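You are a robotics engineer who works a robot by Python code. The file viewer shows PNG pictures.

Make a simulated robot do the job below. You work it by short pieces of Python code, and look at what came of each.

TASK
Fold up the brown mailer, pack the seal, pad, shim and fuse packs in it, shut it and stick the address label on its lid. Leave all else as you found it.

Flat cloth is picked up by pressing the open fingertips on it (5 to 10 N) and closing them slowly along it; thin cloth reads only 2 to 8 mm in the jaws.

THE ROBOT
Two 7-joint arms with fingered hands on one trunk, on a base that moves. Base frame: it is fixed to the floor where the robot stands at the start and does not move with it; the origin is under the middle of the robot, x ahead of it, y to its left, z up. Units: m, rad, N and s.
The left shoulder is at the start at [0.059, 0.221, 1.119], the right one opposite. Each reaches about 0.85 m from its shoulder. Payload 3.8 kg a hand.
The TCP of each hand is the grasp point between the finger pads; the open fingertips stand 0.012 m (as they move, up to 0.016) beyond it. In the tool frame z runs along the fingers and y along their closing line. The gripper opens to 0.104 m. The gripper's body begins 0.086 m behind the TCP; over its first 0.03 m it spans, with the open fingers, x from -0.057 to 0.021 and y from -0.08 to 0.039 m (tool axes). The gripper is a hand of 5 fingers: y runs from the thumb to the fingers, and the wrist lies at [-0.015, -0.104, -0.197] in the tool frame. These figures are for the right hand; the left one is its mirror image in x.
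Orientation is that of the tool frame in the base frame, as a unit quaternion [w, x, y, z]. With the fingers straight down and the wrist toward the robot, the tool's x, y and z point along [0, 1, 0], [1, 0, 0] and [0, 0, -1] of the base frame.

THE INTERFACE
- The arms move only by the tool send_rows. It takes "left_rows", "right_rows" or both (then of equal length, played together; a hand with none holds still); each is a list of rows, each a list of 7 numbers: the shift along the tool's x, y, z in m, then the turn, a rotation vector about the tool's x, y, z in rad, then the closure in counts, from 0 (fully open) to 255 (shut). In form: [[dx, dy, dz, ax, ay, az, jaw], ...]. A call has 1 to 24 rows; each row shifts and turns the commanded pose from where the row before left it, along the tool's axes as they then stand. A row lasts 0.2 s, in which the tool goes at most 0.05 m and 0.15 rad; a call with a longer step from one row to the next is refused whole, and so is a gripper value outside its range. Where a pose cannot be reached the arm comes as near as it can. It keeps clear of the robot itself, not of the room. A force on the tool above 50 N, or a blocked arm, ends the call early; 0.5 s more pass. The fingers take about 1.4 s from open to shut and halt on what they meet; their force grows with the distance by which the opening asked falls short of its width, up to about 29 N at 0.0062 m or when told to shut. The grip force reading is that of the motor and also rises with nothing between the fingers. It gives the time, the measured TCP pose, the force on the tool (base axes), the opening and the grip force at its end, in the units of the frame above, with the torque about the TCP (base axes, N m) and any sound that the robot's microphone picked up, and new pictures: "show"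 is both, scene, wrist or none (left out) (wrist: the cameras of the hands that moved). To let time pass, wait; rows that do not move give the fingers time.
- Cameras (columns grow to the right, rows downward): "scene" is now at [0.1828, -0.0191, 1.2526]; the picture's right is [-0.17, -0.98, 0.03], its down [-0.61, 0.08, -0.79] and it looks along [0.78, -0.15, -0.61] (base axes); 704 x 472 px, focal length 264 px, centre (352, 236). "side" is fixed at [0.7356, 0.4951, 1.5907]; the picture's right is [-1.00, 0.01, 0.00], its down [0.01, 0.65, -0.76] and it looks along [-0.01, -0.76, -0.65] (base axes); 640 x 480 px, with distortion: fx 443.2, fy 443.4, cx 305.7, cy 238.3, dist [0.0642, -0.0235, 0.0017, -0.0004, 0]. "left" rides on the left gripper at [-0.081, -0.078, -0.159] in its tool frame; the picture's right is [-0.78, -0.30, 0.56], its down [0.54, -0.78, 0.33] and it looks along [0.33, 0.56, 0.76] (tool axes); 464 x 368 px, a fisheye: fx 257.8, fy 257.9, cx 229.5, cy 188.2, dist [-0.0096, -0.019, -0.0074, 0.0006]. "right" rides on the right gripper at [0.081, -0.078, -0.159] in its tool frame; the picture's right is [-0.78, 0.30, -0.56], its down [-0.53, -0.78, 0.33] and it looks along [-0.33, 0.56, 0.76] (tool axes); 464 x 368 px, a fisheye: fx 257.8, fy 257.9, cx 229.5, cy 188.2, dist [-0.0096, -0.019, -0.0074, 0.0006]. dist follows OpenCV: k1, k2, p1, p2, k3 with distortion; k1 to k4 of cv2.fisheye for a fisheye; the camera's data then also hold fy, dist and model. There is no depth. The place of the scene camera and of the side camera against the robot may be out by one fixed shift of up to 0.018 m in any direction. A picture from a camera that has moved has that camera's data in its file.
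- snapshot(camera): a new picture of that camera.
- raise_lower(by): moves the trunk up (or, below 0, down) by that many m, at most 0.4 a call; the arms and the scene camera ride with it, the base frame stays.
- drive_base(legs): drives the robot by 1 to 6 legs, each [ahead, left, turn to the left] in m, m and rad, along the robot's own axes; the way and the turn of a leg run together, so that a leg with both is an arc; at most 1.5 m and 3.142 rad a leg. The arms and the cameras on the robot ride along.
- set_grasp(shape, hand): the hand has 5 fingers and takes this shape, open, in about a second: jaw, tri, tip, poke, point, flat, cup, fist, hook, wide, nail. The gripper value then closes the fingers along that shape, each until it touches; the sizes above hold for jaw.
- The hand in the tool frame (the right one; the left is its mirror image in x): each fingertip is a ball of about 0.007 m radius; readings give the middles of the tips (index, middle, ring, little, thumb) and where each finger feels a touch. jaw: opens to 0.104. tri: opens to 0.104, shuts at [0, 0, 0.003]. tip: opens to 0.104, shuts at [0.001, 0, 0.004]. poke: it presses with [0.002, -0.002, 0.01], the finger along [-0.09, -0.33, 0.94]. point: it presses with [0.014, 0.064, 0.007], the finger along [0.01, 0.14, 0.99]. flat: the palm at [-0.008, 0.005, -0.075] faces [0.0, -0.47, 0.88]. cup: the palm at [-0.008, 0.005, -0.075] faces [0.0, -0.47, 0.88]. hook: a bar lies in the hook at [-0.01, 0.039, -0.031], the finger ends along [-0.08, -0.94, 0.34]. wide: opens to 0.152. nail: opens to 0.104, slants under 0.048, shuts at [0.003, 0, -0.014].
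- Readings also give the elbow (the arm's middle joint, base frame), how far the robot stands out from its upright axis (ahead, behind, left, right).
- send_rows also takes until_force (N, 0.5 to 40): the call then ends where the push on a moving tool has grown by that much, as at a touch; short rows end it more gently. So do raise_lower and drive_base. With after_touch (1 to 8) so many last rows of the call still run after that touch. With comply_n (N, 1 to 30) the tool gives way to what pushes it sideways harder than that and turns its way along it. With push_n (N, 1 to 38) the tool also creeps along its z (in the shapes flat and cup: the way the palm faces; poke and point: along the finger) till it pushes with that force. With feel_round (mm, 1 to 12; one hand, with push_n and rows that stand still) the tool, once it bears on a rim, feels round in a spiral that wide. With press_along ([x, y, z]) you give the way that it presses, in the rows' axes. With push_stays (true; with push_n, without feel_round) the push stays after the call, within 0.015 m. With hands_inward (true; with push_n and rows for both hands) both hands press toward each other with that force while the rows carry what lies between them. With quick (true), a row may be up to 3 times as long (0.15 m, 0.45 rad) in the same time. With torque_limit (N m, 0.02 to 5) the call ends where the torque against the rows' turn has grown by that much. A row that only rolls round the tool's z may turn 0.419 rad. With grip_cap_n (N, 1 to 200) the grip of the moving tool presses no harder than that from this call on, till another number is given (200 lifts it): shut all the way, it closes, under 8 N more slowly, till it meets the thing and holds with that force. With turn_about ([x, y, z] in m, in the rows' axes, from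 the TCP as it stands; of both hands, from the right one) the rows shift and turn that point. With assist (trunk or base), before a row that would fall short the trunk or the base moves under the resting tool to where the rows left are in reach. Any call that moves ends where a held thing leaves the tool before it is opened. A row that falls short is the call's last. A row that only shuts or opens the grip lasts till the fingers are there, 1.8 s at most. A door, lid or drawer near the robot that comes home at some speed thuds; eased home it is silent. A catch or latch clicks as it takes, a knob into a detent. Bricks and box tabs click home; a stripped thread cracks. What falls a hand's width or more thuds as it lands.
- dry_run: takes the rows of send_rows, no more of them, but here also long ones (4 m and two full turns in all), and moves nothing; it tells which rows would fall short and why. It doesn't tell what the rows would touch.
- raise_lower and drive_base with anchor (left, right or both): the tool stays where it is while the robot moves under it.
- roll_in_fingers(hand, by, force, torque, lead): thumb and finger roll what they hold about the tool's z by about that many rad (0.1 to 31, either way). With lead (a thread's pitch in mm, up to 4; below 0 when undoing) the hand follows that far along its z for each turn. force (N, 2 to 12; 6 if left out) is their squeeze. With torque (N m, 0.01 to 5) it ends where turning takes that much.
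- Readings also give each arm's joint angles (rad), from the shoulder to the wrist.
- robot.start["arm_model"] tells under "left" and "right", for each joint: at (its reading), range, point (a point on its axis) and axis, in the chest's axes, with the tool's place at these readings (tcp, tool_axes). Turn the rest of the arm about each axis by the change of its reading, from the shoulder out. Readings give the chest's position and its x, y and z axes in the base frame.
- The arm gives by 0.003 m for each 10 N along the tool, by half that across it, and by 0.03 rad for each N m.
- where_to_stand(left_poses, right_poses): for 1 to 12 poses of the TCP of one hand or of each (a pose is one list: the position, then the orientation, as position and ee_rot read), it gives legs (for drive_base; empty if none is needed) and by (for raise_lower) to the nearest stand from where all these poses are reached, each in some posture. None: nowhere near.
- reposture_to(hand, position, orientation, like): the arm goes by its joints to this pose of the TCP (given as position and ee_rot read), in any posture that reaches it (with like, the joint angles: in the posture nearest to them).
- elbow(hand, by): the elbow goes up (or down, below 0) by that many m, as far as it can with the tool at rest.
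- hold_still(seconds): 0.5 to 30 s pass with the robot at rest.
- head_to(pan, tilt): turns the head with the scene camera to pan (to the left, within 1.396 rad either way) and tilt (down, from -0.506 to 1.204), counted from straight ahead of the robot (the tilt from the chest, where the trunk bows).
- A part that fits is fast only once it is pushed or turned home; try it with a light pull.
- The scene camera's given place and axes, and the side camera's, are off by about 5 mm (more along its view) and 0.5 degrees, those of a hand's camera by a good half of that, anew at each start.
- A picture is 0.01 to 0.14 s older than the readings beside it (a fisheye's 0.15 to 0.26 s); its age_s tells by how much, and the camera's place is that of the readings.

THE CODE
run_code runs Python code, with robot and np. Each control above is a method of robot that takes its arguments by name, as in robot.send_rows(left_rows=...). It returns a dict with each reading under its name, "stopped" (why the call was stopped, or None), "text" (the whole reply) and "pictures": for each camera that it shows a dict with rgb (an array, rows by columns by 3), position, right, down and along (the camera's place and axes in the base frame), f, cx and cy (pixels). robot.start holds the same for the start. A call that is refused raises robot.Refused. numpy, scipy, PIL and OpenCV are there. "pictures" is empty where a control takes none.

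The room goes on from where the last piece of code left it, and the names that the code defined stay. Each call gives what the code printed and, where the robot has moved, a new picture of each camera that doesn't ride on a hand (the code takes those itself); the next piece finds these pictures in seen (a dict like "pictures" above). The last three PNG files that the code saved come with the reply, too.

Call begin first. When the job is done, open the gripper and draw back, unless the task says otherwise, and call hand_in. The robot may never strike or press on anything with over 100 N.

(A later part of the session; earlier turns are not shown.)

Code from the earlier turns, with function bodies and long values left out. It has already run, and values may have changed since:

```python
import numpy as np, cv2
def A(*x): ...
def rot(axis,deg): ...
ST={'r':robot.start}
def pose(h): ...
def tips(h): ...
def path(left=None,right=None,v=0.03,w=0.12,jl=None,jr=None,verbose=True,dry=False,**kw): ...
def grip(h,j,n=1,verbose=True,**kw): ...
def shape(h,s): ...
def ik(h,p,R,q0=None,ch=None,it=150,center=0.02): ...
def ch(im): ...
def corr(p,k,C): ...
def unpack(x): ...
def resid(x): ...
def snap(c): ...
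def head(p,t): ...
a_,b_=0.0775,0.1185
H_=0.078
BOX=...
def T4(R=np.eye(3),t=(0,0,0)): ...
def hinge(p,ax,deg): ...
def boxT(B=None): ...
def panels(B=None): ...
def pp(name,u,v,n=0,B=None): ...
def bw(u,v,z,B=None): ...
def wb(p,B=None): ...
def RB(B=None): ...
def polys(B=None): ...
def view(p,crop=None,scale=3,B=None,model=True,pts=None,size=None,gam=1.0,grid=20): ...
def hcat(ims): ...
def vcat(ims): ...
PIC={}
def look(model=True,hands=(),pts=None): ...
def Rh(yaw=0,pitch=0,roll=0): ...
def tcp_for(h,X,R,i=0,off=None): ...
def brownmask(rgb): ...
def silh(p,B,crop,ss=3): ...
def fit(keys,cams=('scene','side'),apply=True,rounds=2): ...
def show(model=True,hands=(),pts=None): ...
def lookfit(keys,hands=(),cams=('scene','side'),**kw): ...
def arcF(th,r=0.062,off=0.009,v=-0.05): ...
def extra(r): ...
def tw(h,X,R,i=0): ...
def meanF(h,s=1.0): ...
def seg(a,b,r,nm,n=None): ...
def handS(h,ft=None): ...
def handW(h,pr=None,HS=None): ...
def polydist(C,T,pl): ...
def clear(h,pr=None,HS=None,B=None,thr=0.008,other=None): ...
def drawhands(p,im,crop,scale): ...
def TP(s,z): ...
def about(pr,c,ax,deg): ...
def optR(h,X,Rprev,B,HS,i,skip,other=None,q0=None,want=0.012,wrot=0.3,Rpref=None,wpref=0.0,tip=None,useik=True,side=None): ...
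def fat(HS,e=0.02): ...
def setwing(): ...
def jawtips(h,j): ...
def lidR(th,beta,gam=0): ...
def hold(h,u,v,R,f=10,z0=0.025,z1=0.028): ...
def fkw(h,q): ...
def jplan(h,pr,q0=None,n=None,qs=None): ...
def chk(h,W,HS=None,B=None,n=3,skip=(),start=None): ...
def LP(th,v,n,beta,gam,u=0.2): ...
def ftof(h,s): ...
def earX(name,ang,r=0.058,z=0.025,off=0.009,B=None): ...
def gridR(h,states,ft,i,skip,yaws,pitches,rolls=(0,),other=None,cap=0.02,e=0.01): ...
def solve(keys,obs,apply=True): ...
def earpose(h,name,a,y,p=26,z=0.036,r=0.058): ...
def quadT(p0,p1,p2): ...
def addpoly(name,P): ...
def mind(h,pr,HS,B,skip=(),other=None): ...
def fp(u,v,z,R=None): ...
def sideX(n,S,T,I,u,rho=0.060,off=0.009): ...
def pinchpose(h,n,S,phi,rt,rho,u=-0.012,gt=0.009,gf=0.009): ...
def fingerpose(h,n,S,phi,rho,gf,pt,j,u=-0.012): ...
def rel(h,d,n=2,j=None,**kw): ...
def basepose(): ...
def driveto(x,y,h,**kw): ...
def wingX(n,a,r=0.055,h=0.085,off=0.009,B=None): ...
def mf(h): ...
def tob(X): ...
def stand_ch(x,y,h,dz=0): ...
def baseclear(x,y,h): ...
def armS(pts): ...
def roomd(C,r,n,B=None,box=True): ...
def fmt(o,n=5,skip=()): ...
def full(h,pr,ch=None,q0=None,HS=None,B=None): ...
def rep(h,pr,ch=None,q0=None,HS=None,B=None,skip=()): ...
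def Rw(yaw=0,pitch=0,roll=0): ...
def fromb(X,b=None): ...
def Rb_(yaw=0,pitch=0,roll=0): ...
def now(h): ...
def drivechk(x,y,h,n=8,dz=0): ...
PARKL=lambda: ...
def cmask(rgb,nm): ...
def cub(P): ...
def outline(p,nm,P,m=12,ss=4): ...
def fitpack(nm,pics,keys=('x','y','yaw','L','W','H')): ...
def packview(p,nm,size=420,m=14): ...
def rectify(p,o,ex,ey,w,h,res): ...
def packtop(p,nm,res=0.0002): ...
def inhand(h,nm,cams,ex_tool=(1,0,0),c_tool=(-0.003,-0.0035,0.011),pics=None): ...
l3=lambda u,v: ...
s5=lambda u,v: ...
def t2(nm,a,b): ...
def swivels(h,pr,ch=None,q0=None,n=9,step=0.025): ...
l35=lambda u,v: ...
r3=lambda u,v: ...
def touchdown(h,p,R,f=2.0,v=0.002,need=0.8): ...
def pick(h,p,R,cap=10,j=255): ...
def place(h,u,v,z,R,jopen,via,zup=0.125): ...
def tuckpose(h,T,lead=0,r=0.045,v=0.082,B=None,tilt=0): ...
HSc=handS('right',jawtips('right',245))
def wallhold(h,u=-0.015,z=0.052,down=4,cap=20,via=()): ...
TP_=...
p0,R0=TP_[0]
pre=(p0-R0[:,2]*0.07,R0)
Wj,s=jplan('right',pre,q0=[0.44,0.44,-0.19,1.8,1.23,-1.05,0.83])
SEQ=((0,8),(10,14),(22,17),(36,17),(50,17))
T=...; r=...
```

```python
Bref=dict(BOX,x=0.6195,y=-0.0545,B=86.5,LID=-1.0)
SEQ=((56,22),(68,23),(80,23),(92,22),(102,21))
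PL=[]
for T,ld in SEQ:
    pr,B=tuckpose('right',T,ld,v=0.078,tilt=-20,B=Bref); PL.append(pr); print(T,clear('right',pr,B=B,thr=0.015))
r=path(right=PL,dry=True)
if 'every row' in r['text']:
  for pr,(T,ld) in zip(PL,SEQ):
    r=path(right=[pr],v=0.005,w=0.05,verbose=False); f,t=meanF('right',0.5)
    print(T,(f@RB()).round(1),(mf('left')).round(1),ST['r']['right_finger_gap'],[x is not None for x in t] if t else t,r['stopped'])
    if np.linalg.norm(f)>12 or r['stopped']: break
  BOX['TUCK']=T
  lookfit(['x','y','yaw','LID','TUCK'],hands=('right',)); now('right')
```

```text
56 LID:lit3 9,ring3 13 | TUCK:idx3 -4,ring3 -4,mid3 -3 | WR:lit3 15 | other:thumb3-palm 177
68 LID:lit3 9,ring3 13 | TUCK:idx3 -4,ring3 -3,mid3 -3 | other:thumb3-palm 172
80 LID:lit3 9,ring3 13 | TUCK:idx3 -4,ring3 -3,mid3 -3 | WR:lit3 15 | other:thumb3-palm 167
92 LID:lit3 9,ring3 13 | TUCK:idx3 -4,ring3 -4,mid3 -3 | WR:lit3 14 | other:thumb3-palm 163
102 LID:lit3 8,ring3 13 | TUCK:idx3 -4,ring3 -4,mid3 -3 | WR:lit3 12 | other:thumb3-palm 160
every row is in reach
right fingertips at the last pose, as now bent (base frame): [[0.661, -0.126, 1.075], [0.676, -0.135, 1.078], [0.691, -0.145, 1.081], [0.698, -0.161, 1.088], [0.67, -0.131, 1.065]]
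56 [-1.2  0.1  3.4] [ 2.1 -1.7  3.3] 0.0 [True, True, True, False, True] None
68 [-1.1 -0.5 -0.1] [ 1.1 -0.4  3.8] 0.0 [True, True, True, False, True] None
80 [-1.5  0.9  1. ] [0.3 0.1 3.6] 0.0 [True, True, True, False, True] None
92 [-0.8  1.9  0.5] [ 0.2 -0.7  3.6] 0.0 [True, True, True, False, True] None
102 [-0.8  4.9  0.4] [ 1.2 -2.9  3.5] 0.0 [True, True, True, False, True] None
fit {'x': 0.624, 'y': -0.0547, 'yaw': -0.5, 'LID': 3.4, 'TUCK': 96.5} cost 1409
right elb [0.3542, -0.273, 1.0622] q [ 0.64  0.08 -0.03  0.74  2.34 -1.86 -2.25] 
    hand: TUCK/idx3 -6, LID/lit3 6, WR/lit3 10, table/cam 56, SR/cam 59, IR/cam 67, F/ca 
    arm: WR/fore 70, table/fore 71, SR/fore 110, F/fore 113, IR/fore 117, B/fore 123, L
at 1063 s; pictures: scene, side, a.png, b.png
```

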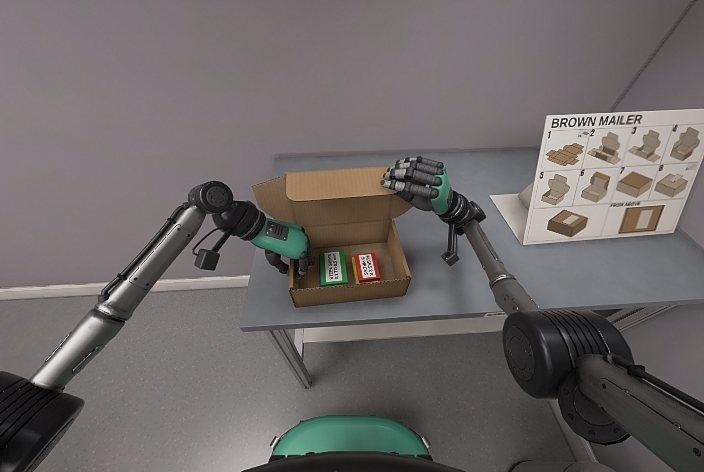

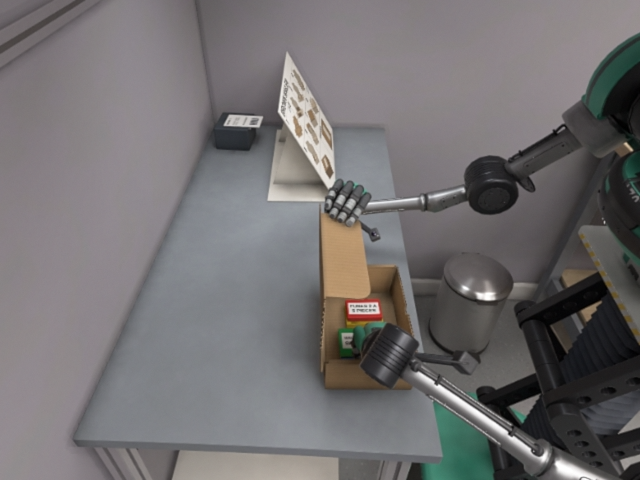

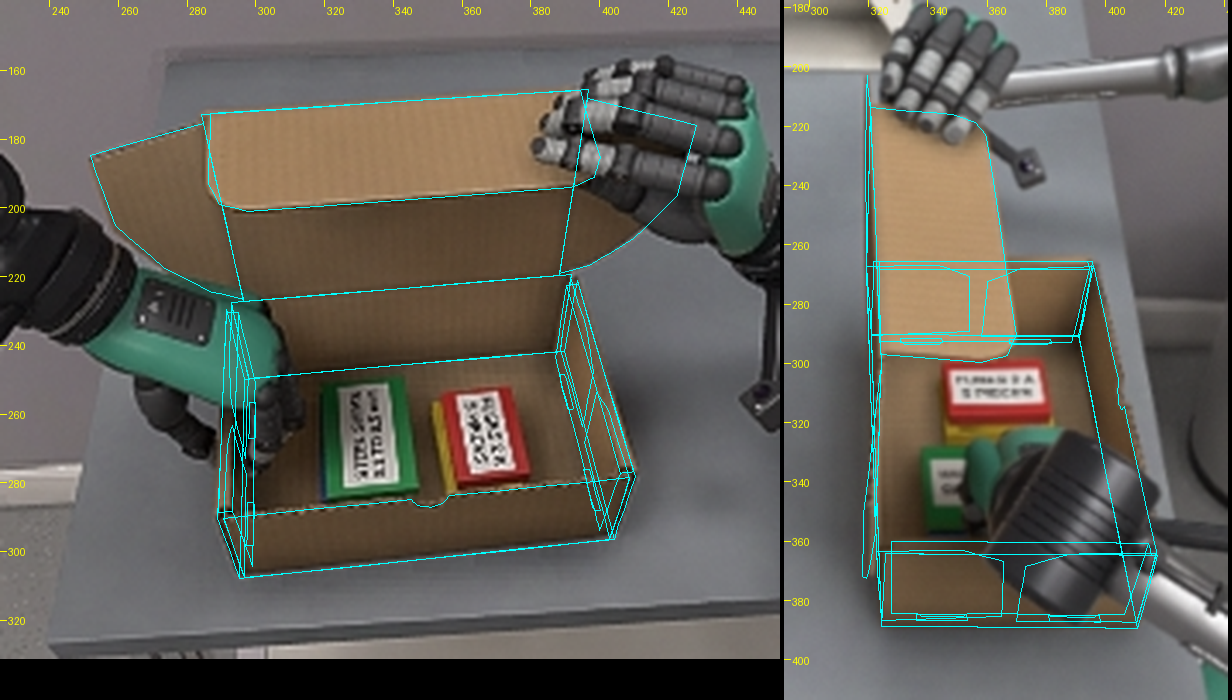

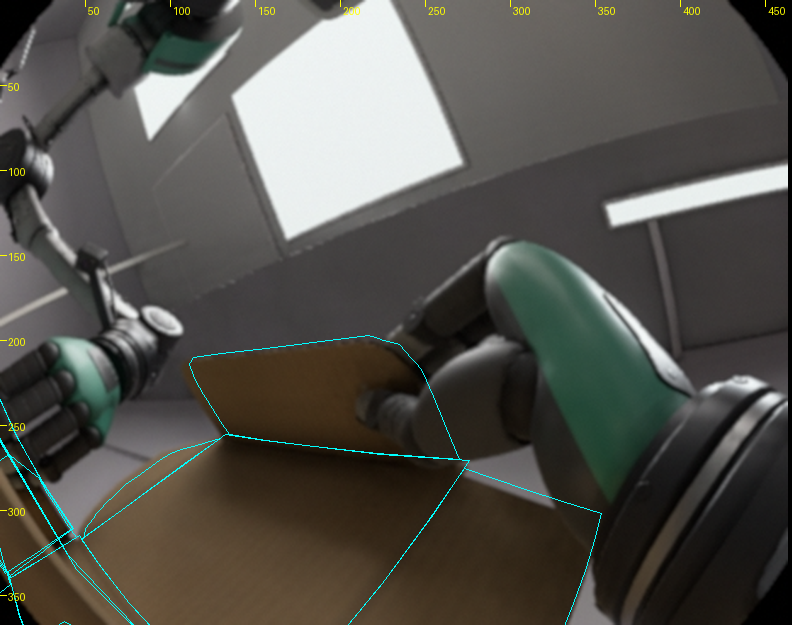

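```python
B2=dict(Bref,LID=-14.0)
W=[tuckpose('right',T,ld,v=0.078,tilt=-20,B=Bx)[0] for T,ld,Bx in ((88,16,Bref),(76,10,dict(Bref,LID=-6)),(72,6,B2))]
r=path(right=W,dry=True)
if 'every row' in r['text']:
    path(right=W,v=0.005,w=0.05); print(meanF('right',0.5))
    grip('right',170,n=3,verbose=False)
    p,R=pose('right'); path(right=[(p-R[:,2]*0.065,R)],v=0.01)
    BOX.update(Bref); BOX.update(TUCK=70,LID=-8)
    lookfit(['x','y','yaw','B','LID','TUCK'],hands=('right',))
```

```text
every row is in reach
right fingertips at the last pose, as now bent (base frame): [[0.708, -0.129, 1.106], [0.719, -0.137, 1.096], [0.727, -0.147, 1.084], [0.738, -0.163, 1.082], [0.704, -0.132, 1.093]]
  >> left_touch: [[-0.0049, 0.0039, 0.0038], [0.0111, 0.0021, 0.0036], [0.027, -0.0002, -0.0002], -, [0.0009, -0.0057, 0.0024]]
  >> right_touch: [[0.0053, 0.0, 0.0038], [-0.0101, -0.0015, 0.0035], [-0.0266, -0.0024, -0.001], -, [-0.0013, -0.0039, 0.003]]
R [ 0.7075 -0.1334  1.1017] err [-0.0011  0.001   0.0022] ang 1.0 F [0.4, 3.9, 3.8] gap 0.0 gf 29.2
(array([-0.16,  3.32,  3.6 ]), [[0.0058, 0.0003, 0.004], [-0.0096, -0.0026, 0.0031], [-0.0261, -0.0027, -0.0012], None, [-0.0011, -0.004, 0.003]])
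  >> left_touch: [[-0.0048, 0.0046, 0.004], [0.0111, 0.0022, 0.0028], [0.0278, -0.0003, -0.0003], -, [0.001, -0.006, 0.0016]]
R [ 0.6867 -0.1975  1.1105] err [ 0.0001 -0.0032 -0.0023] ang 0.0 F [-0.1, -0.2, 0.5] gap 0.035 gf 0.0
fit {'x': 0.6235, 'y': -0.0555, 'yaw': -0.2, 'B': 85.7, 'LID': -1.8, 'TUCK': 61.8} cost 1384
at 1073 s; pictures: scene, side, a.png, b.png
```

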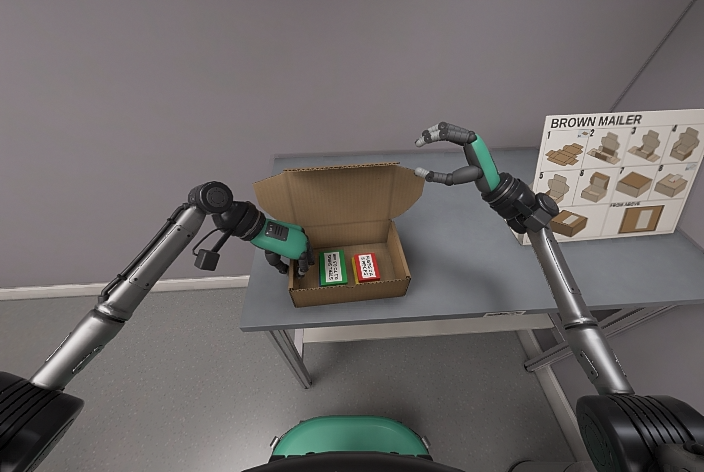

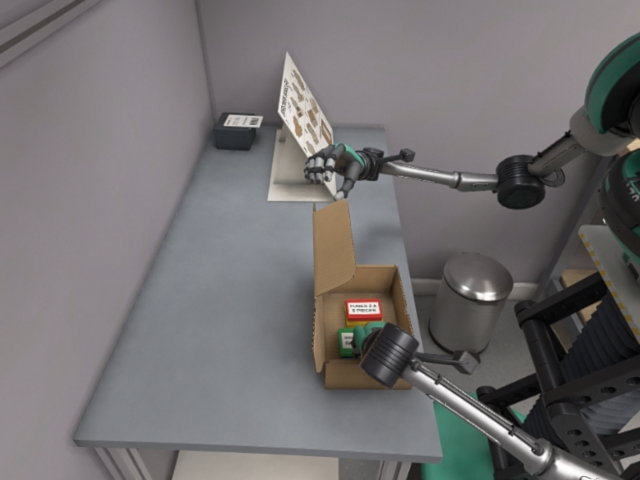

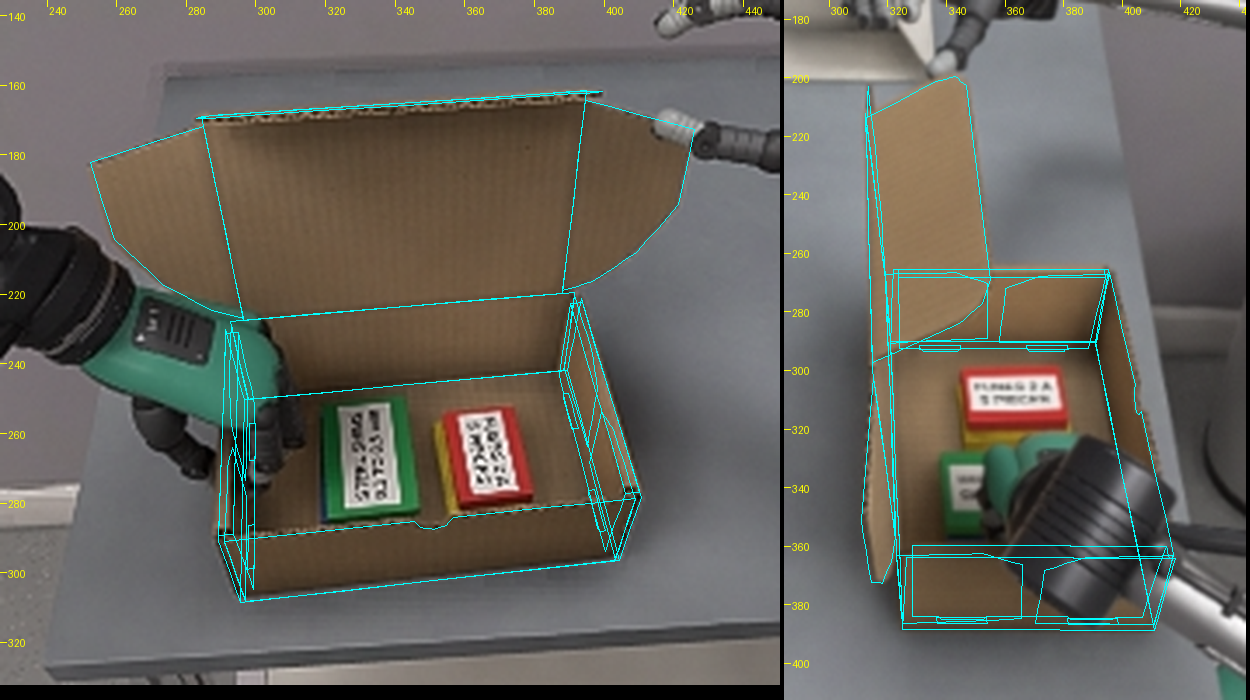

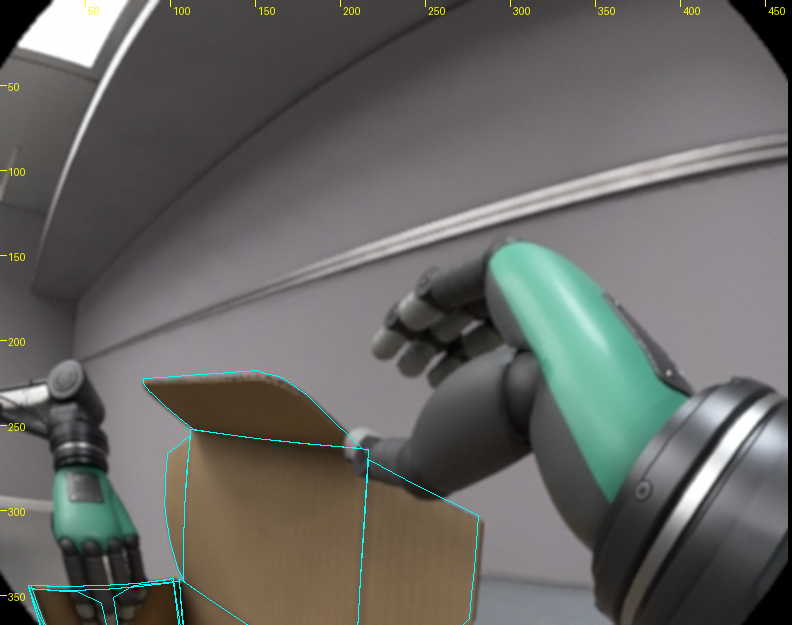

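```python
BOX.update(x=0.622,B=86.5,LID=-2.0)
ftp=ftof('right','point'); print(ftp)
angs=(-12,15,40,65,90,110,130)
states=[wingX('R',a,r=0.047,h=0.058,off=-0.009) for a in angs]
G,S=gridR('right',states,ftp,0,(('WR','idx3'),),(50,60,70,80,90,100),(25,40,55,70),rolls=(0,-20,20),other=handW('left'),cap=0.02,e=0.005)
for k,a in enumerate(angs):
    o=np.argsort(-S[k])[:6]; print(a,[(G[i],int(S[k,i]*1000)) for i in o])
o=np.argsort(-S.min(0))[:8]; print([(G[i],(S[:,i]*1000).astype(int).tolist()) for i in o])
```

```text
[[ 0.0148  0.0659 -0.0025]
 [-0.0092 -0.0078 -0.0523]
 [-0.0254 -0.0101 -0.0597]
 [-0.0367 -0.0105 -0.0613]
 [ 0.0197  0.0324 -0.0262]]
-12 [((100, 25, 20), 3), ((90, 25, 20), 3), ((100, 40, 20), 3), ((80, 25, 20), 2), ((100, 55, 20), 2), ((70, 25, 20), -1)]
15 [((100, 55, 20), 6), ((100, 40, 20), 5), ((80, 25, 20), 3), ((90, 25, 20), 3), ((100, 70, 0), 3), ((70, 25, 20), 3)]
40 [((100, 70, 0), 8), ((90, 70, 0), 7), ((70, 55, 20), 6), ((100, 40, 20), 6), ((100, 55, 0), 5), ((70, 40, 20), 5)]
65 [((90, 70, 0), 10), ((100, 70, 0), 10), ((80, 70, 0), 9), ((80, 55, 20), 9), ((90, 55, 20), 9), ((70, 55, 20), 9)]
90 [((80, 70, 0), 11), ((90, 70, 0), 11), ((70, 70, 0), 11), ((100, 70, 0), 11), ((60, 70, 0), 10), ((60, 55, 20), 10)]
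110 [((60, 70, 0), 11), ((90, 70, 0), 11), ((80, 70, 0), 11), ((70, 70, 0), 11), ((50, 55, 20), 10), ((100, 70, 0), 10)]
130 [((70, 55, -20), 10), ((80, 55, -20), 10), ((60, 55, -20), 9), ((90, 55, -20), 9), ((50, 55, 0), 9), ((50, 55, -20), 9)]
[((100, 55, 20), [2, 6, 2, 9, 7, 4, 1]), ((70, 25, 20), [-1, 3, 4, 3, 1, 0, -1]), ((100, 40, 20), [3, 5, 6, 5, 3, 0, -1]), ((100, 70, 0), [-2, 3, 8, 10, 11, 10, 2]), ((100, 55, 0), [-2, 2, 5, 7, 8, 7, 5]), ((100, 40, 0), [-2, 0, 2, 3, 4, 3, 2]), ((80, 25, 20), [2, 3, 3, 2, 0, -1, -2]), ((90, 25, 20), [3, 3, 3, 1, 0, -2, -4])]
at 1073 s; pictures: none, as the robot has not moved
```

```python
def wingpose(h,n,a,o,r=0.047,hh=0.058,B=None,off=-0.009):
    s=1 if n=='R' else -1; R=Rh(s*o[0],o[1],s*o[2]); X,Bx=wingX(n,a,r=r,h=hh,off=off,B=B); return (X-R@ftof(h,'point')[0],R),Bx
WS=((-15,(96,48,20)),(5,(96,48,20)),(25,(96,50,18)),(45,(94,52,14)),(65,(90,55,10)),(85,(86,56,5)),(100,(84,56,0)),(115,(82,55,-5)),(128,(80,55,-10)))
PL=[wingpose('right','R',a,o)[0] for a,o in WS]
p0,R0=PL[0]; pre=(p0+RB()@A(0.008,-0.05,0.01),R0)
p,R=pose('right'); mid=(bw(0.06,-0.25,0.22),R)
HSp=handS('right',ftp); q=None
for w in [pre]+PL[::2]: q=rep('right',w,q0=q if q is not None else [0.4,0.5,0,1.4,2.0,-1.2,-1.0],HS=HSp,skip=('WR',))
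W=[mid,(pre[0]+A(-0.02,-0.02,0.05),R0),pre]
chk('right',W+PL[:1],HS=HSp); r=path(right=W+PL,dry=True)
```

```text
e 0.107 a 5.8 m 0.06 q [ 0.99  0.39 -0.31  0.4   1.8  -1.94 -1.53] elb [ 0.4  -0.36  1.15] 
    hand: card/wrist -2, cardleg/wrist 31, LID/idx3 87, cardfoot/wrist 93, table/ring2 9 
    arm: card/fore 32, cardleg/fore 84
e 0.088 a 5.0 m 0.12 q [ 0.97  0.31 -0.3   0.4   1.78 -1.89 -1.54] elb [ 0.4  -0.34  1.14] 
    hand: card/wrist 13, LID/idx3 38, B/idx3 61, SR/idx3 62, IR/idx3 67, cardleg/wrist 8 
    arm: card/fore 42, cardleg/fore 113, table/fore 147
e 0.066 a 3.8 m 0.09 q [ 0.93  0.32 -0.27  0.4   1.79 -1.92 -1.59] elb [ 0.39 -0.34  1.13] 
    hand: card/wrist -1, LID/idx3 38, SR/idx3 59, B/idx3 60, IR/idx3 64, cardleg/wrist 7 
    arm: card/fore 37, cardleg/fore 107, table/fore 131, cardfoot/fore 134
e 0.029 a 1.7 m 0.15 q [ 0.86  0.29 -0.18  0.4   1.83 -1.86 -1.74] elb [ 0.38 -0.33  1.11] 
    hand: card/wrist 17, LID/idx3 38, SR/idx3 54, IR/idx3 57, B/idx3 62, table/flange 73 
    arm: card/fore 42, table/fore 91, cardfoot/fore 101, cardleg/fore 115
e 0.000 a 0.0 m 0.23 q [ 0.84  0.24 -0.13  0.38  1.83 -1.78 -1.94] elb [ 0.39 -0.32  1.11] 
    hand: SR/thumb2 37, LID/idx3 38, card/wrist 42, IR/thumb2 43, B/ring1 51, table/flan 
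    arm: card/fore 56, table/fore 73, cardfoot/fore 97, cardleg/fore 132
e 0.000 a 0.0 m 0.37 q [ 0.67  0.25 -0.14  0.71  1.88 -1.63 -1.97] elb [ 0.35 -0.32  1.07] 
    hand: SR/thumb2 23, LID/mid1 23, IR/thumb2 27, B/mid2 40, card/wrist 67, table/cam 7 
    arm: card/fore 81, table/fore 82, cardfoot/fore 119, WR/fore 141
closest: [('card', -30, 2), ('cardleg', 4, 1), ('WR', 11, 3), ('LID', 38, 3), ('B', 61, 3)]
right hand would fall short: row 2, 3, 4, 5, 6, 7, 8, 9 (row 2: the arm is stretched; short by 0.056 m and 0.576 rad; another posture of the arm reaches the last pose; with assist the robot looks for a place from which the rows are in reach)
right fingertips at the last pose, as now bent (base frame): [[0.679, -0.162, 0.955], [0.695, -0.165, 0.958], [0.71, -0.17, 0.964], [0.722, -0.181, 0.975], [0.686, -0.192, 0.917]]
at 1073 s; pictures: scene, side
```

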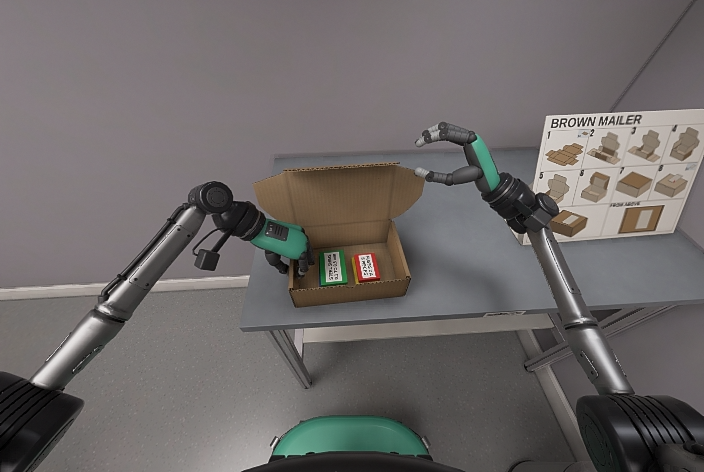

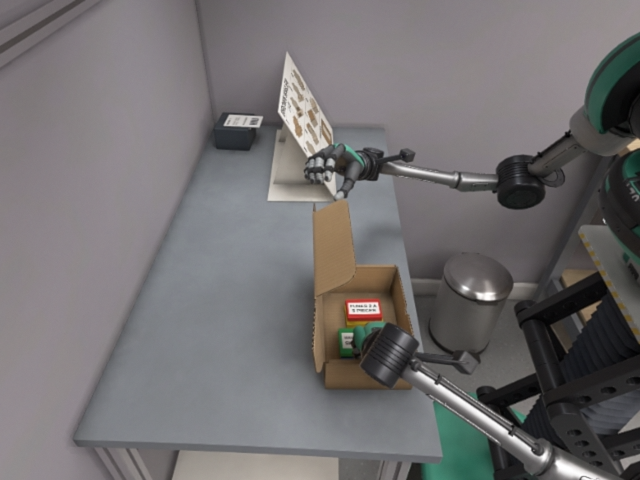

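```python
def Rs(h,yaw=0,tilt=0,roll=0):
    """handshake pose pointing inward; yaw>0 turns the fingers away from the robot; tilt>0 points them down; roll>0 turns the palm down"""
    s=1 if h=='right' else -1; z=A(0,s,0); y=A(1,0,0); R0=np.stack([np.cross(y,z),y,z],1)
    return RB()@rot([0,0,1],-s*yaw)@rot([1,0,0],-s*tilt)@rot([0,1,0],-roll)@R0
HSf=fat(HSp,0.005); oth=handW('left'); res=[]
angs=(-12,15,40,65,90,110,130); states=[wingX('R',a,r=0.05,h=0.058,off=-0.009) for a in angs]
for yaw in (-30,-15,0,15):
  for tilt in (15,30,45):
    for roll in (0,25,50):
        R=Rs('right',yaw,tilt,roll); d=[min(mind('right',(X-R@ftp[0],R),HSf,B,(('WR','idx3'),),oth).values()) for X,B in states]
        s=ik('right',states[0][0]-R@ftp[0],R,it=60); res.append(((yaw,tilt,roll),(A(d)*1000).astype(int).tolist(),round(s[1],3),round(s[3],2)))
for x in sorted(res,key=lambda x:-min(x[1]))[:14]: print(x)
```

```text
((-15, 15, 0), [5, 10, 12, 15, 12, 8, 2], np.float64(0.0), np.float64(0.7))
((-15, 15, 25), [4, 11, 14, 14, 12, 7, 2], np.float64(0.004), np.float64(0.09))
((-15, 30, 0), [4, 8, 10, 14, 11, 7, 2], np.float64(0.0), np.float64(0.85))
((-15, 30, 25), [3, 9, 12, 12, 9, 6, 1], np.float64(0.0), np.float64(0.54))
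((-15, 45, 0), [2, 8, 7, 11, 8, 5, 1], np.float64(0.0), np.float64(0.98))
((-15, 45, 25), [2, 7, 9, 9, 7, 3, 0], np.float64(0.0), np.float64(0.69))
((0, 15, 0), [0, 8, 10, 16, 14, 11, 7], np.float64(0.0), np.float64(0.95))
((0, 15, 25), [0, 8, 12, 15, 14, 11, 5], np.float64(0.0), np.float64(0.7))
((-30, 15, 0), [3, 10, 15, 14, 9, 4, -1], np.float64(0.001), np.float64(0.16))
((0, 30, 0), [-1, 8, 8, 13, 13, 10, 6], np.float64(0.0), np.float64(0.92))
((0, 30, 25), [-1, 7, 11, 13, 12, 9, 5], np.float64(0.0), np.float64(0.86))
((-30, 30, 0), [8, 8, 14, 12, 8, 3, -2], np.float64(0.0), np.float64(0.52))
((-30, 45, 0), [7, 6, 10, 9, 6, 1, -2], np.float64(0.0), np.float64(0.67))
((0, 30, 50), [-2, 5, 9, 11, 10, 8, 5], np.float64(0.0), np.float64(0.45))
at 1073 s; pictures: none, as the robot has not moved
```

```python
def wingpose(h,a,o,r=0.05,hh=0.06,B=None,off=-0.009,fw=0):
    n='R' if h=='right' else 'L'; R=Rs(h,*o); X,Bx=wingX(n,a,r=r,h=hh,off=off,B=B); return (X+RB()@A(-fw,0,0)-R@ftof(h,'point')[0],R)
WS=((-15,(-15,25,0),0),(5,(-15,25,0),0),(20,(-13,25,0),0.004),(35,(-10,25,0),0.008),(50,(-6,24,0),0.008),(65,(0,22,0),0.008),(80,(3,22,0),0.008),(95,(6,21,0),0.006),(110,(8,20,0),0.005),(122,(10,20,0),0.004))
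PL=[wingpose('right',a,o,fw=fw) for a,o,fw in WS]
p0,R0=PL[0]; pre=(p0+RB()@A(0.004,-0.055,0.012),R0)
p,R=pose('right'); W0=[(p+RB()@A(-0.01,-0.07,0.0),R),(bw(0.04,-0.26,0.20),Rs('right',0,25,10))]
chk('right',W0); r=path(right=W0+[pre]+PL,dry=True)
if 'every row' in r['text']:
    path(right=W0,v=0.025); shape('right','point'); chk('right',[pre,PL[0]])
    path(right=[pre],v=0.02); path(right=PL[:1],v=0.008,until_force=3); now('right')
    for w,s in zip(PL[1:5],WS[1:5]):
        r=path(right=[w],v=0.004,verbose=False); f,t=meanF('right',0.5); print(s[0],(f@RB()).round(1),t and t[0])
        if np.linalg.norm(f)>5: break
    BOX['WR']=s[0]-10
    lookfit(['x','y','yaw','LID','WR'],hands=('left','right'))
```

```text
closest: [('WR', 45, 0), ('TUCK', 53, 0), ('LID', 62, 0), ('card', 94, 1), ('cardleg', 144, 0)]
every row is in reach
right fingertips at the last pose, as now bent (base frame): [[0.618, -0.133, 0.983], [0.617, -0.139, 0.967], [0.616, -0.148, 0.953], [0.615, -0.165, 0.943], [0.569, -0.127, 0.978]]
  >> left_touch: [[-0.0055, 0.0044, 0.0042], [0.0114, 0.0026, 0.004], [0.0279, -0.0002, 0.0003], -, [0.0014, -0.0057, 0.0019]]
R [ 0.6603 -0.3158  1.0492] err [-0.0008 -0.0002 -0.0018] ang 0.7 F [0.3, 1.0, 0.1] gap 0.035 gf 0.1
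closest: [('WR', 0, 1), ('LID', 39, 1), ('B', 61, 1), ('SR', 62, 1), ('eBR', 63, 1)]
  >> left_touch: [[-0.005, 0.0043, 0.0041], [0.0106, 0.0021, 0.0031], [0.0275, -0.0003, -0.0005], -, [0.0008, -0.007, 0.0023]]
R [ 0.6747 -0.2836  0.9878] err [0.0026 0.001  0.0023] ang 0.2 F [-0.3, 0.3, 0.5] gap 0.0001 gf 0.1
  >> left_touch: [[-0.0049, 0.0044, 0.0039], [0.0106, 0.0022, 0.0027], [0.0268, -0.0003, 0.0005], -, [0.0007, -0.0072, 0.0033]]
R [ 0.6667 -0.2295  0.9718] err [-0.0016  0.     -0.0017] ang 0.1 F [-0.2, -0.1, 0.2] gap 0.0001 gf 0.2
right elb [0.2871, -0.4143, 1.0907] q [ 0.56  0.67 -0.51  1.19  2.02 -1.13 -0.21] 
    hand: WR/thumb3 1, LID/idx3 38, B/idx3 59, SR/idx3 59, IR/idx3 65, card/wrist 86, ta 
    arm: card/fore 104
5 [ 0.7  0.4 -0.1] [0.0146, 0.0569, 0.0014]
20 [ 0.  -0.3 -0. ] [0.015, 0.0549, 0.002]
35 [ 1.8 -0.8  0.1] [0.0155, 0.0554, 0.0033]
50 [ 1.2 -0.4 -0.1] [0.014, 0.0557, 0.0016]
fit {'x': 0.6049, 'y': -0.0556, 'yaw': -8.7, 'LID': 7.7, 'WR': 6.8} cost 1505
at 1090 s; pictures: scene, side, a.png, b.png
```

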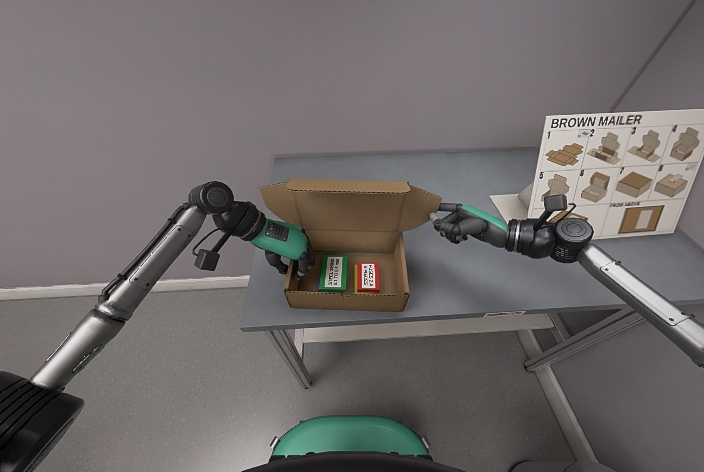

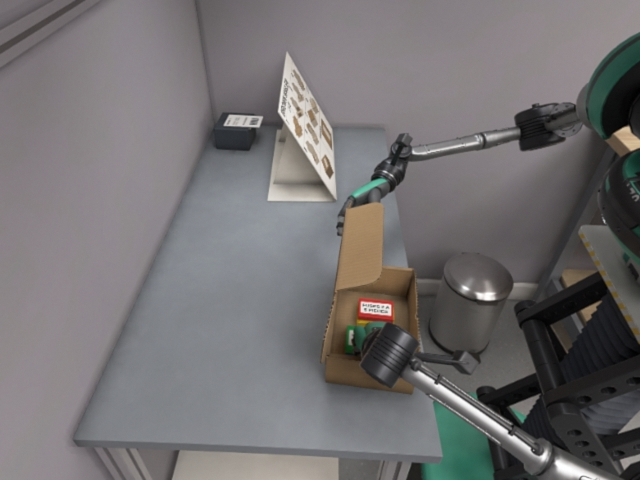

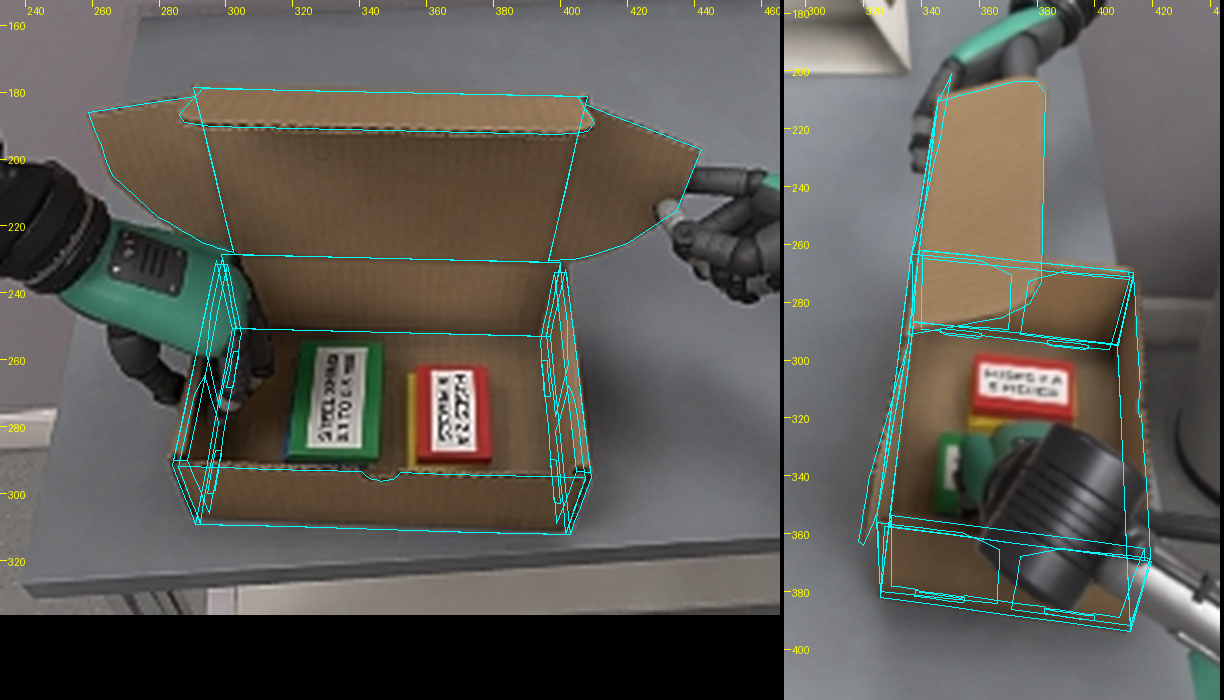

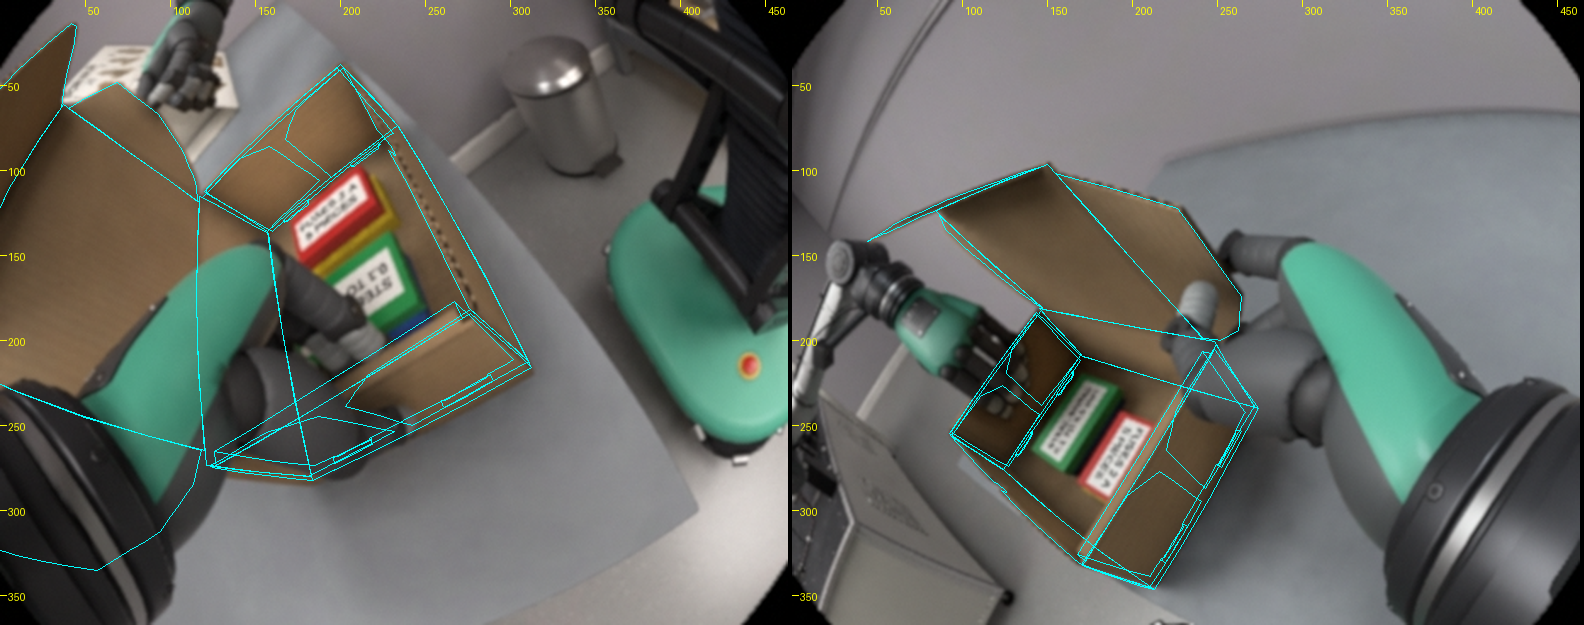

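```python
r=rel('left',(0,0,0),j=255,grip_cap_n=200)
for i in range(6):
    r=rel('left',(0,0,-0.001))
    if mf('left')[2]>12: break
lookfit(['x','y','yaw','LID','WR'])
def inlid(X,B=None):
    L=(np.linalg.inv(panels(B)['LID'][0])@np.r_[X,1])[:3]; return A(L[0]-a_-H_,L[1],L[2])
print('finger in lid frame (h,v,n)',inlid(tips('right')[0]))
```

```text
tcp [-0.0178  0.1144  0.0482] F [-0.9 -0.5  3.8] gap 0.0009 gf 28.5 None []
tcp [-0.0179  0.1143  0.0481] F [-1.5 -1.   5.3] gap 0.0001 gf 29.0 None []
tcp [-0.0175  0.1147  0.048 ] F [ 0.3 -1.2  5.4] gap 0.0011 gf 28.7 None []
tcp [-0.0178  0.1148  0.0479] F [-1.3 -0.4  7.5] gap 0.0008 gf 28.4 None []
tcp [-0.0179  0.1146  0.0478] F [-2.  -0.6 10. ] gap 0.0001 gf 29.0 None []
tcp [-0.0175  0.1145  0.0475] F [-1.2 -0.1 11.2] gap 0.0007 gf 29.5 None []
tcp [-0.0174  0.1145  0.0471] F [-2.4 -0.2 13.1] gap 0.0009 gf 29.2 None []
fit {'x': 0.604, 'y': -0.0545, 'yaw': -8.4, 'LID': 8.1, 'WR': 5.8} cost 1490
finger in lid frame (h,v,n) [ 0.0622 -0.1363 -0.0049]
at 1100 s; pictures: scene, side, a.png
```

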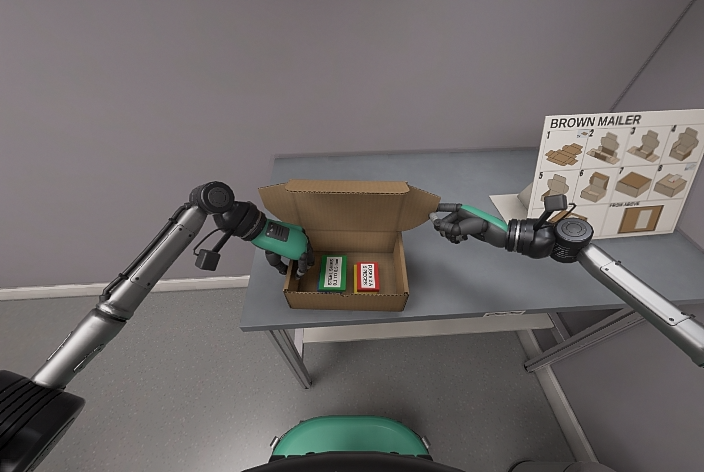

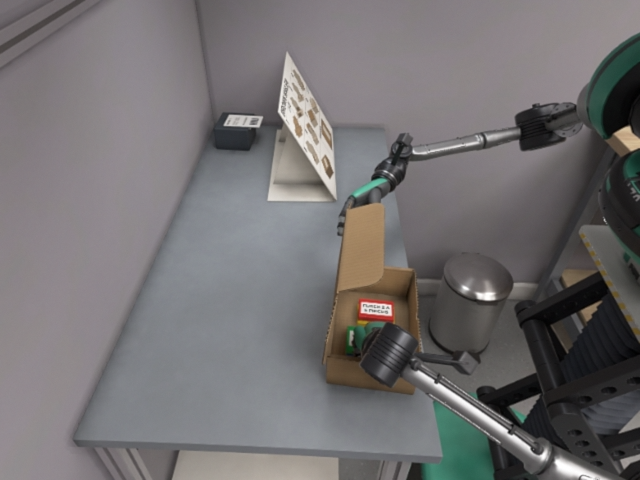

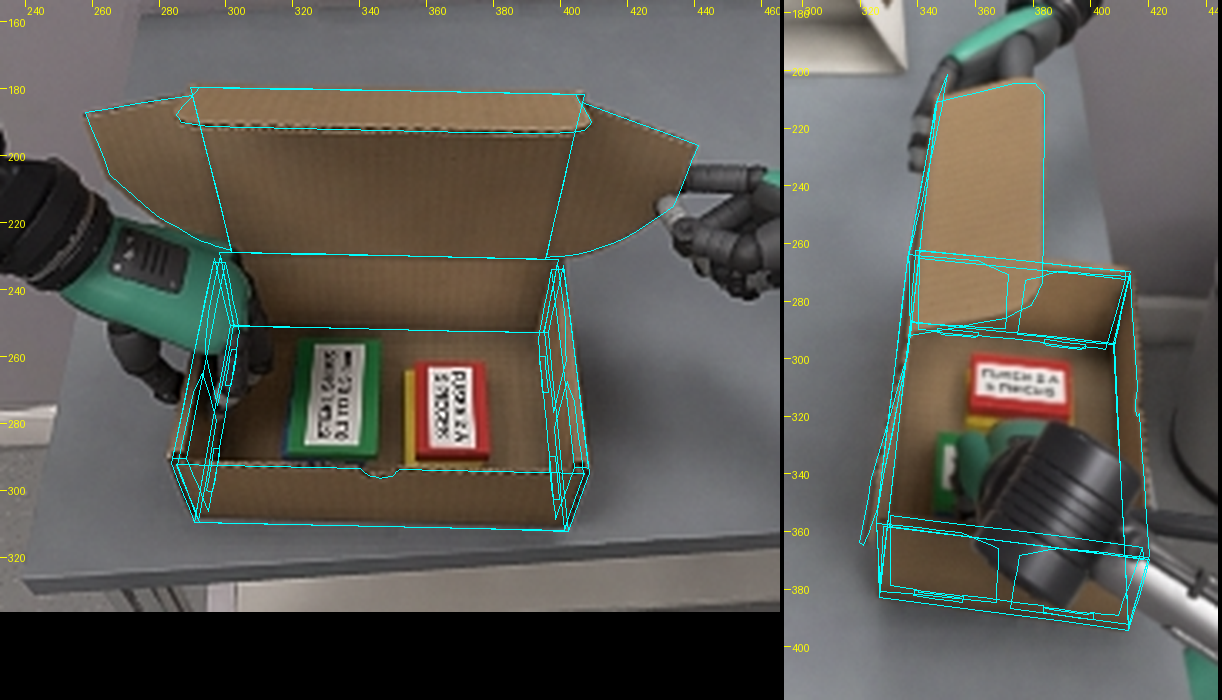

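```python
def wori(a): return (float(np.interp(a,[0,35,65,122],[-15,-10,0,10])),float(np.interp(a,[0,122],[25,20])),0)
def wingstep(h,a,r=0.054,hh=0.062,v=0.004):
    w=wingpose(h,a,wori(a),r=r,hh=hh); path(**{h:[w]},v=v,verbose=False); f,t=meanF(h,0.5); return f@RB(),t
def quick(keys):
    for c in('scene','side'): PIC[c]=snap(c)
    return fit(keys)
p,R=pose('right'); path(right=[(p+RB()@A(0.006,-0.012,0),R)],v=0.004,verbose=False)
print(wingstep('right',0))
for k in range(4):
    a=BOX['WR']+14
    f,t=wingstep('right',a); print('cmd',round(a),f.round(1),t and t[0]); BOX['WR']=a-5; quick(['x','y','yaw','LID','WR']); print('   finger',inlid(tips('right')[0]))
    if BOX['LID']>19 or BOX['yaw']<-12: break
show()
```

```text
(array([ 0.7243, -0.0447, -0.04  ]), [[0.0143, 0.0574, 0.0014], None, None, None, None])
cmd 20 [ 1.8 -0.5 -0.1] [0.0143, 0.0564, 0.0029]
fit {'x': 0.6034, 'y': -0.0547, 'yaw': -8.4, 'LID': 10.7, 'WR': 16.9} cost 1610
   finger [ 0.0634 -0.1607  0.0097]
cmd 31 [ 2.1 -1.6  0.1] [0.0139, 0.0585, 0.0027]
fit {'x': 0.6031, 'y': -0.0546, 'yaw': -8.4, 'LID': 13.8, 'WR': 27.3} cost 1629
   finger [ 0.0609 -0.1575  0.0213]
cmd 41 [ 2.4 -0.8  0.8] [0.0152, 0.059, 0.0041]
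fit {'x': 0.6028, 'y': -0.0546, 'yaw': -8.4, 'LID': 14.1, 'WR': 41.6} cost 1615
   finger [ 0.0613 -0.15    0.0313]
cmd 56 [ 1.6 -1.5  0.6] [0.0135, 0.0593, 0.0042]
fit {'x': 0.6027, 'y': -0.0546, 'yaw': -8.4, 'LID': 15.0, 'WR': 55.4} cost 1593
   finger [ 0.0602 -0.1422  0.0414]
at 1111 s; pictures: scene, side, a.png
```

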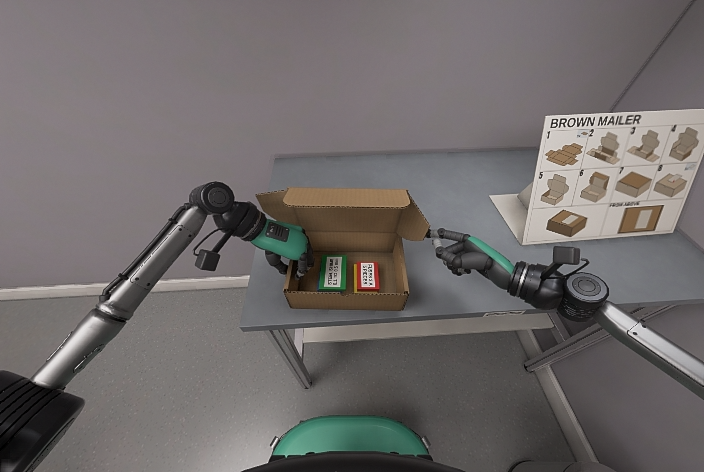

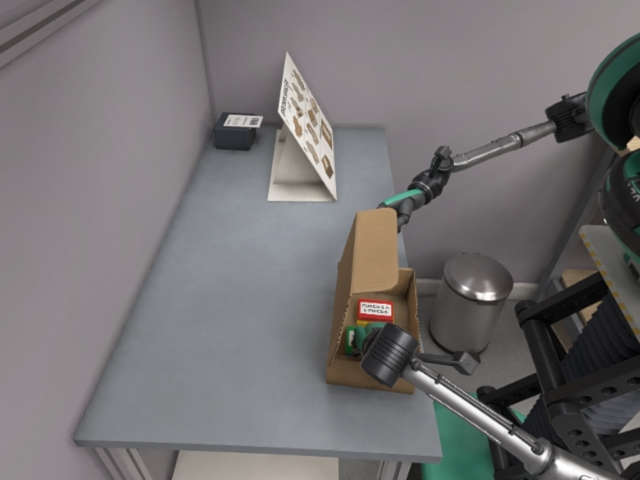

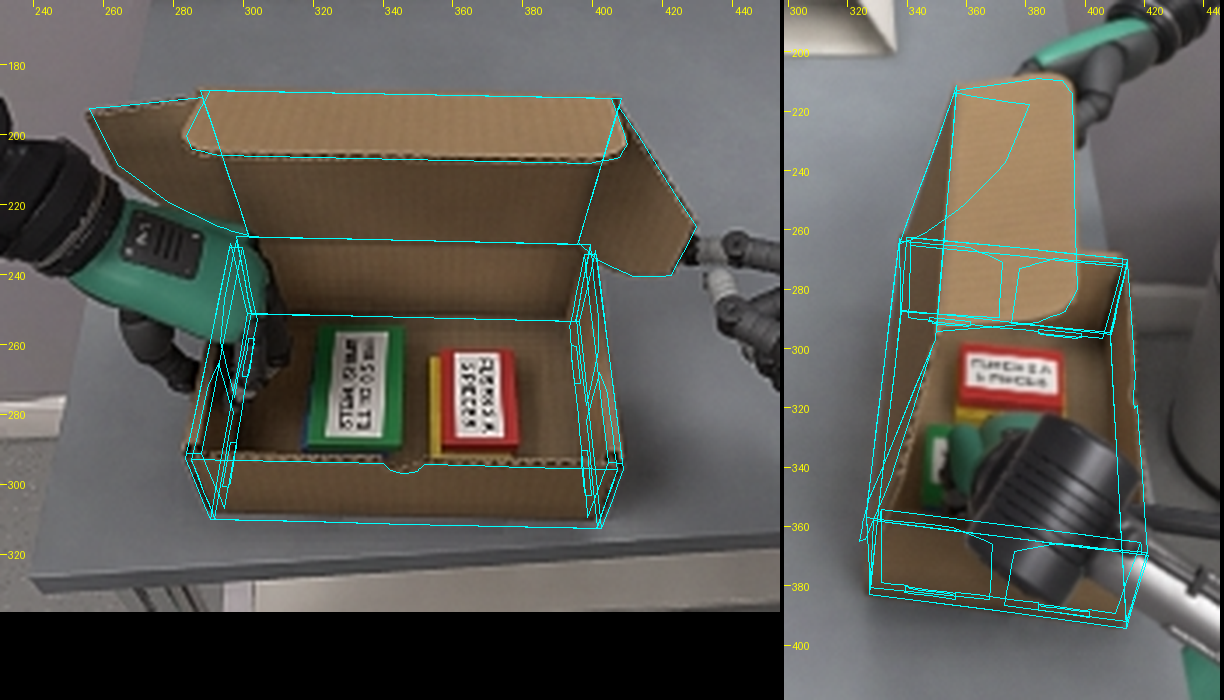

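```python
for a in (68,80,92,104,115,124):
    f,t=wingstep('right',a,r=0.052); BOX['WR']=a; print('cmd',round(a),f.round(1),t and [x is not None for x in t]); quick(['x','y','yaw','LID']); print('   finger',inlid(tips('right')[0]))
    if BOX['LID']>20 or BOX['yaw']<-12 or np.linalg.norm(f)>6: break
for c in ('left','right'): PIC[c]=snap(c)
show(hands=('left','right'))
```

```text
cmd 68 [ 1.5 -1.   0.4] [True, False, False, False, False]
fit {'x': 0.6035, 'y': -0.0549, 'yaw': -8.2, 'LID': 13.4} cost 1600
   finger [ 0.0586 -0.1357  0.0513]
cmd 80 [ 0.9 -1.8  0.2] [True, False, False, False, False]
fit {'x': 0.6043, 'y': -0.0547, 'yaw': -8.1, 'LID': 11.4} cost 1594
   finger [ 0.0582 -0.1223  0.057 ]
cmd 92 [ 0.4 -1.6 -0.3] [True, False, False, False, False]
fit {'x': 0.6111, 'y': -0.0547, 'yaw': -5.0, 'LID': 9.0} cost 1495
   finger [ 0.0599 -0.1133  0.0699]
cmd 104 [ 0.2 -0.8 -0.1] [True, False, False, False, False]
fit {'x': 0.6158, 'y': -0.0541, 'yaw': -2.9, 'LID': 4.9} cost 1479
   finger [ 0.0561 -0.1023  0.0681]
cmd 115 [-0.3 -1.2 -0.1] [True, False, False, False, False]
fit {'x': 0.6225, 'y': -0.0529, 'yaw': 0.5, 'LID': 3.9} cost 1374
   finger [ 0.0589 -0.0923  0.0679]
cmd 124 [ 0.2  0.1 -0.1] None
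fit {'x': 0.6273, 'y': -0.0535, 'yaw': 2.2, 'LID': 4.6} cost 1871
   finger [ 0.0622 -0.0805  0.0597]
at 1122 s; pictures: scene, side, a.png, b.png
```

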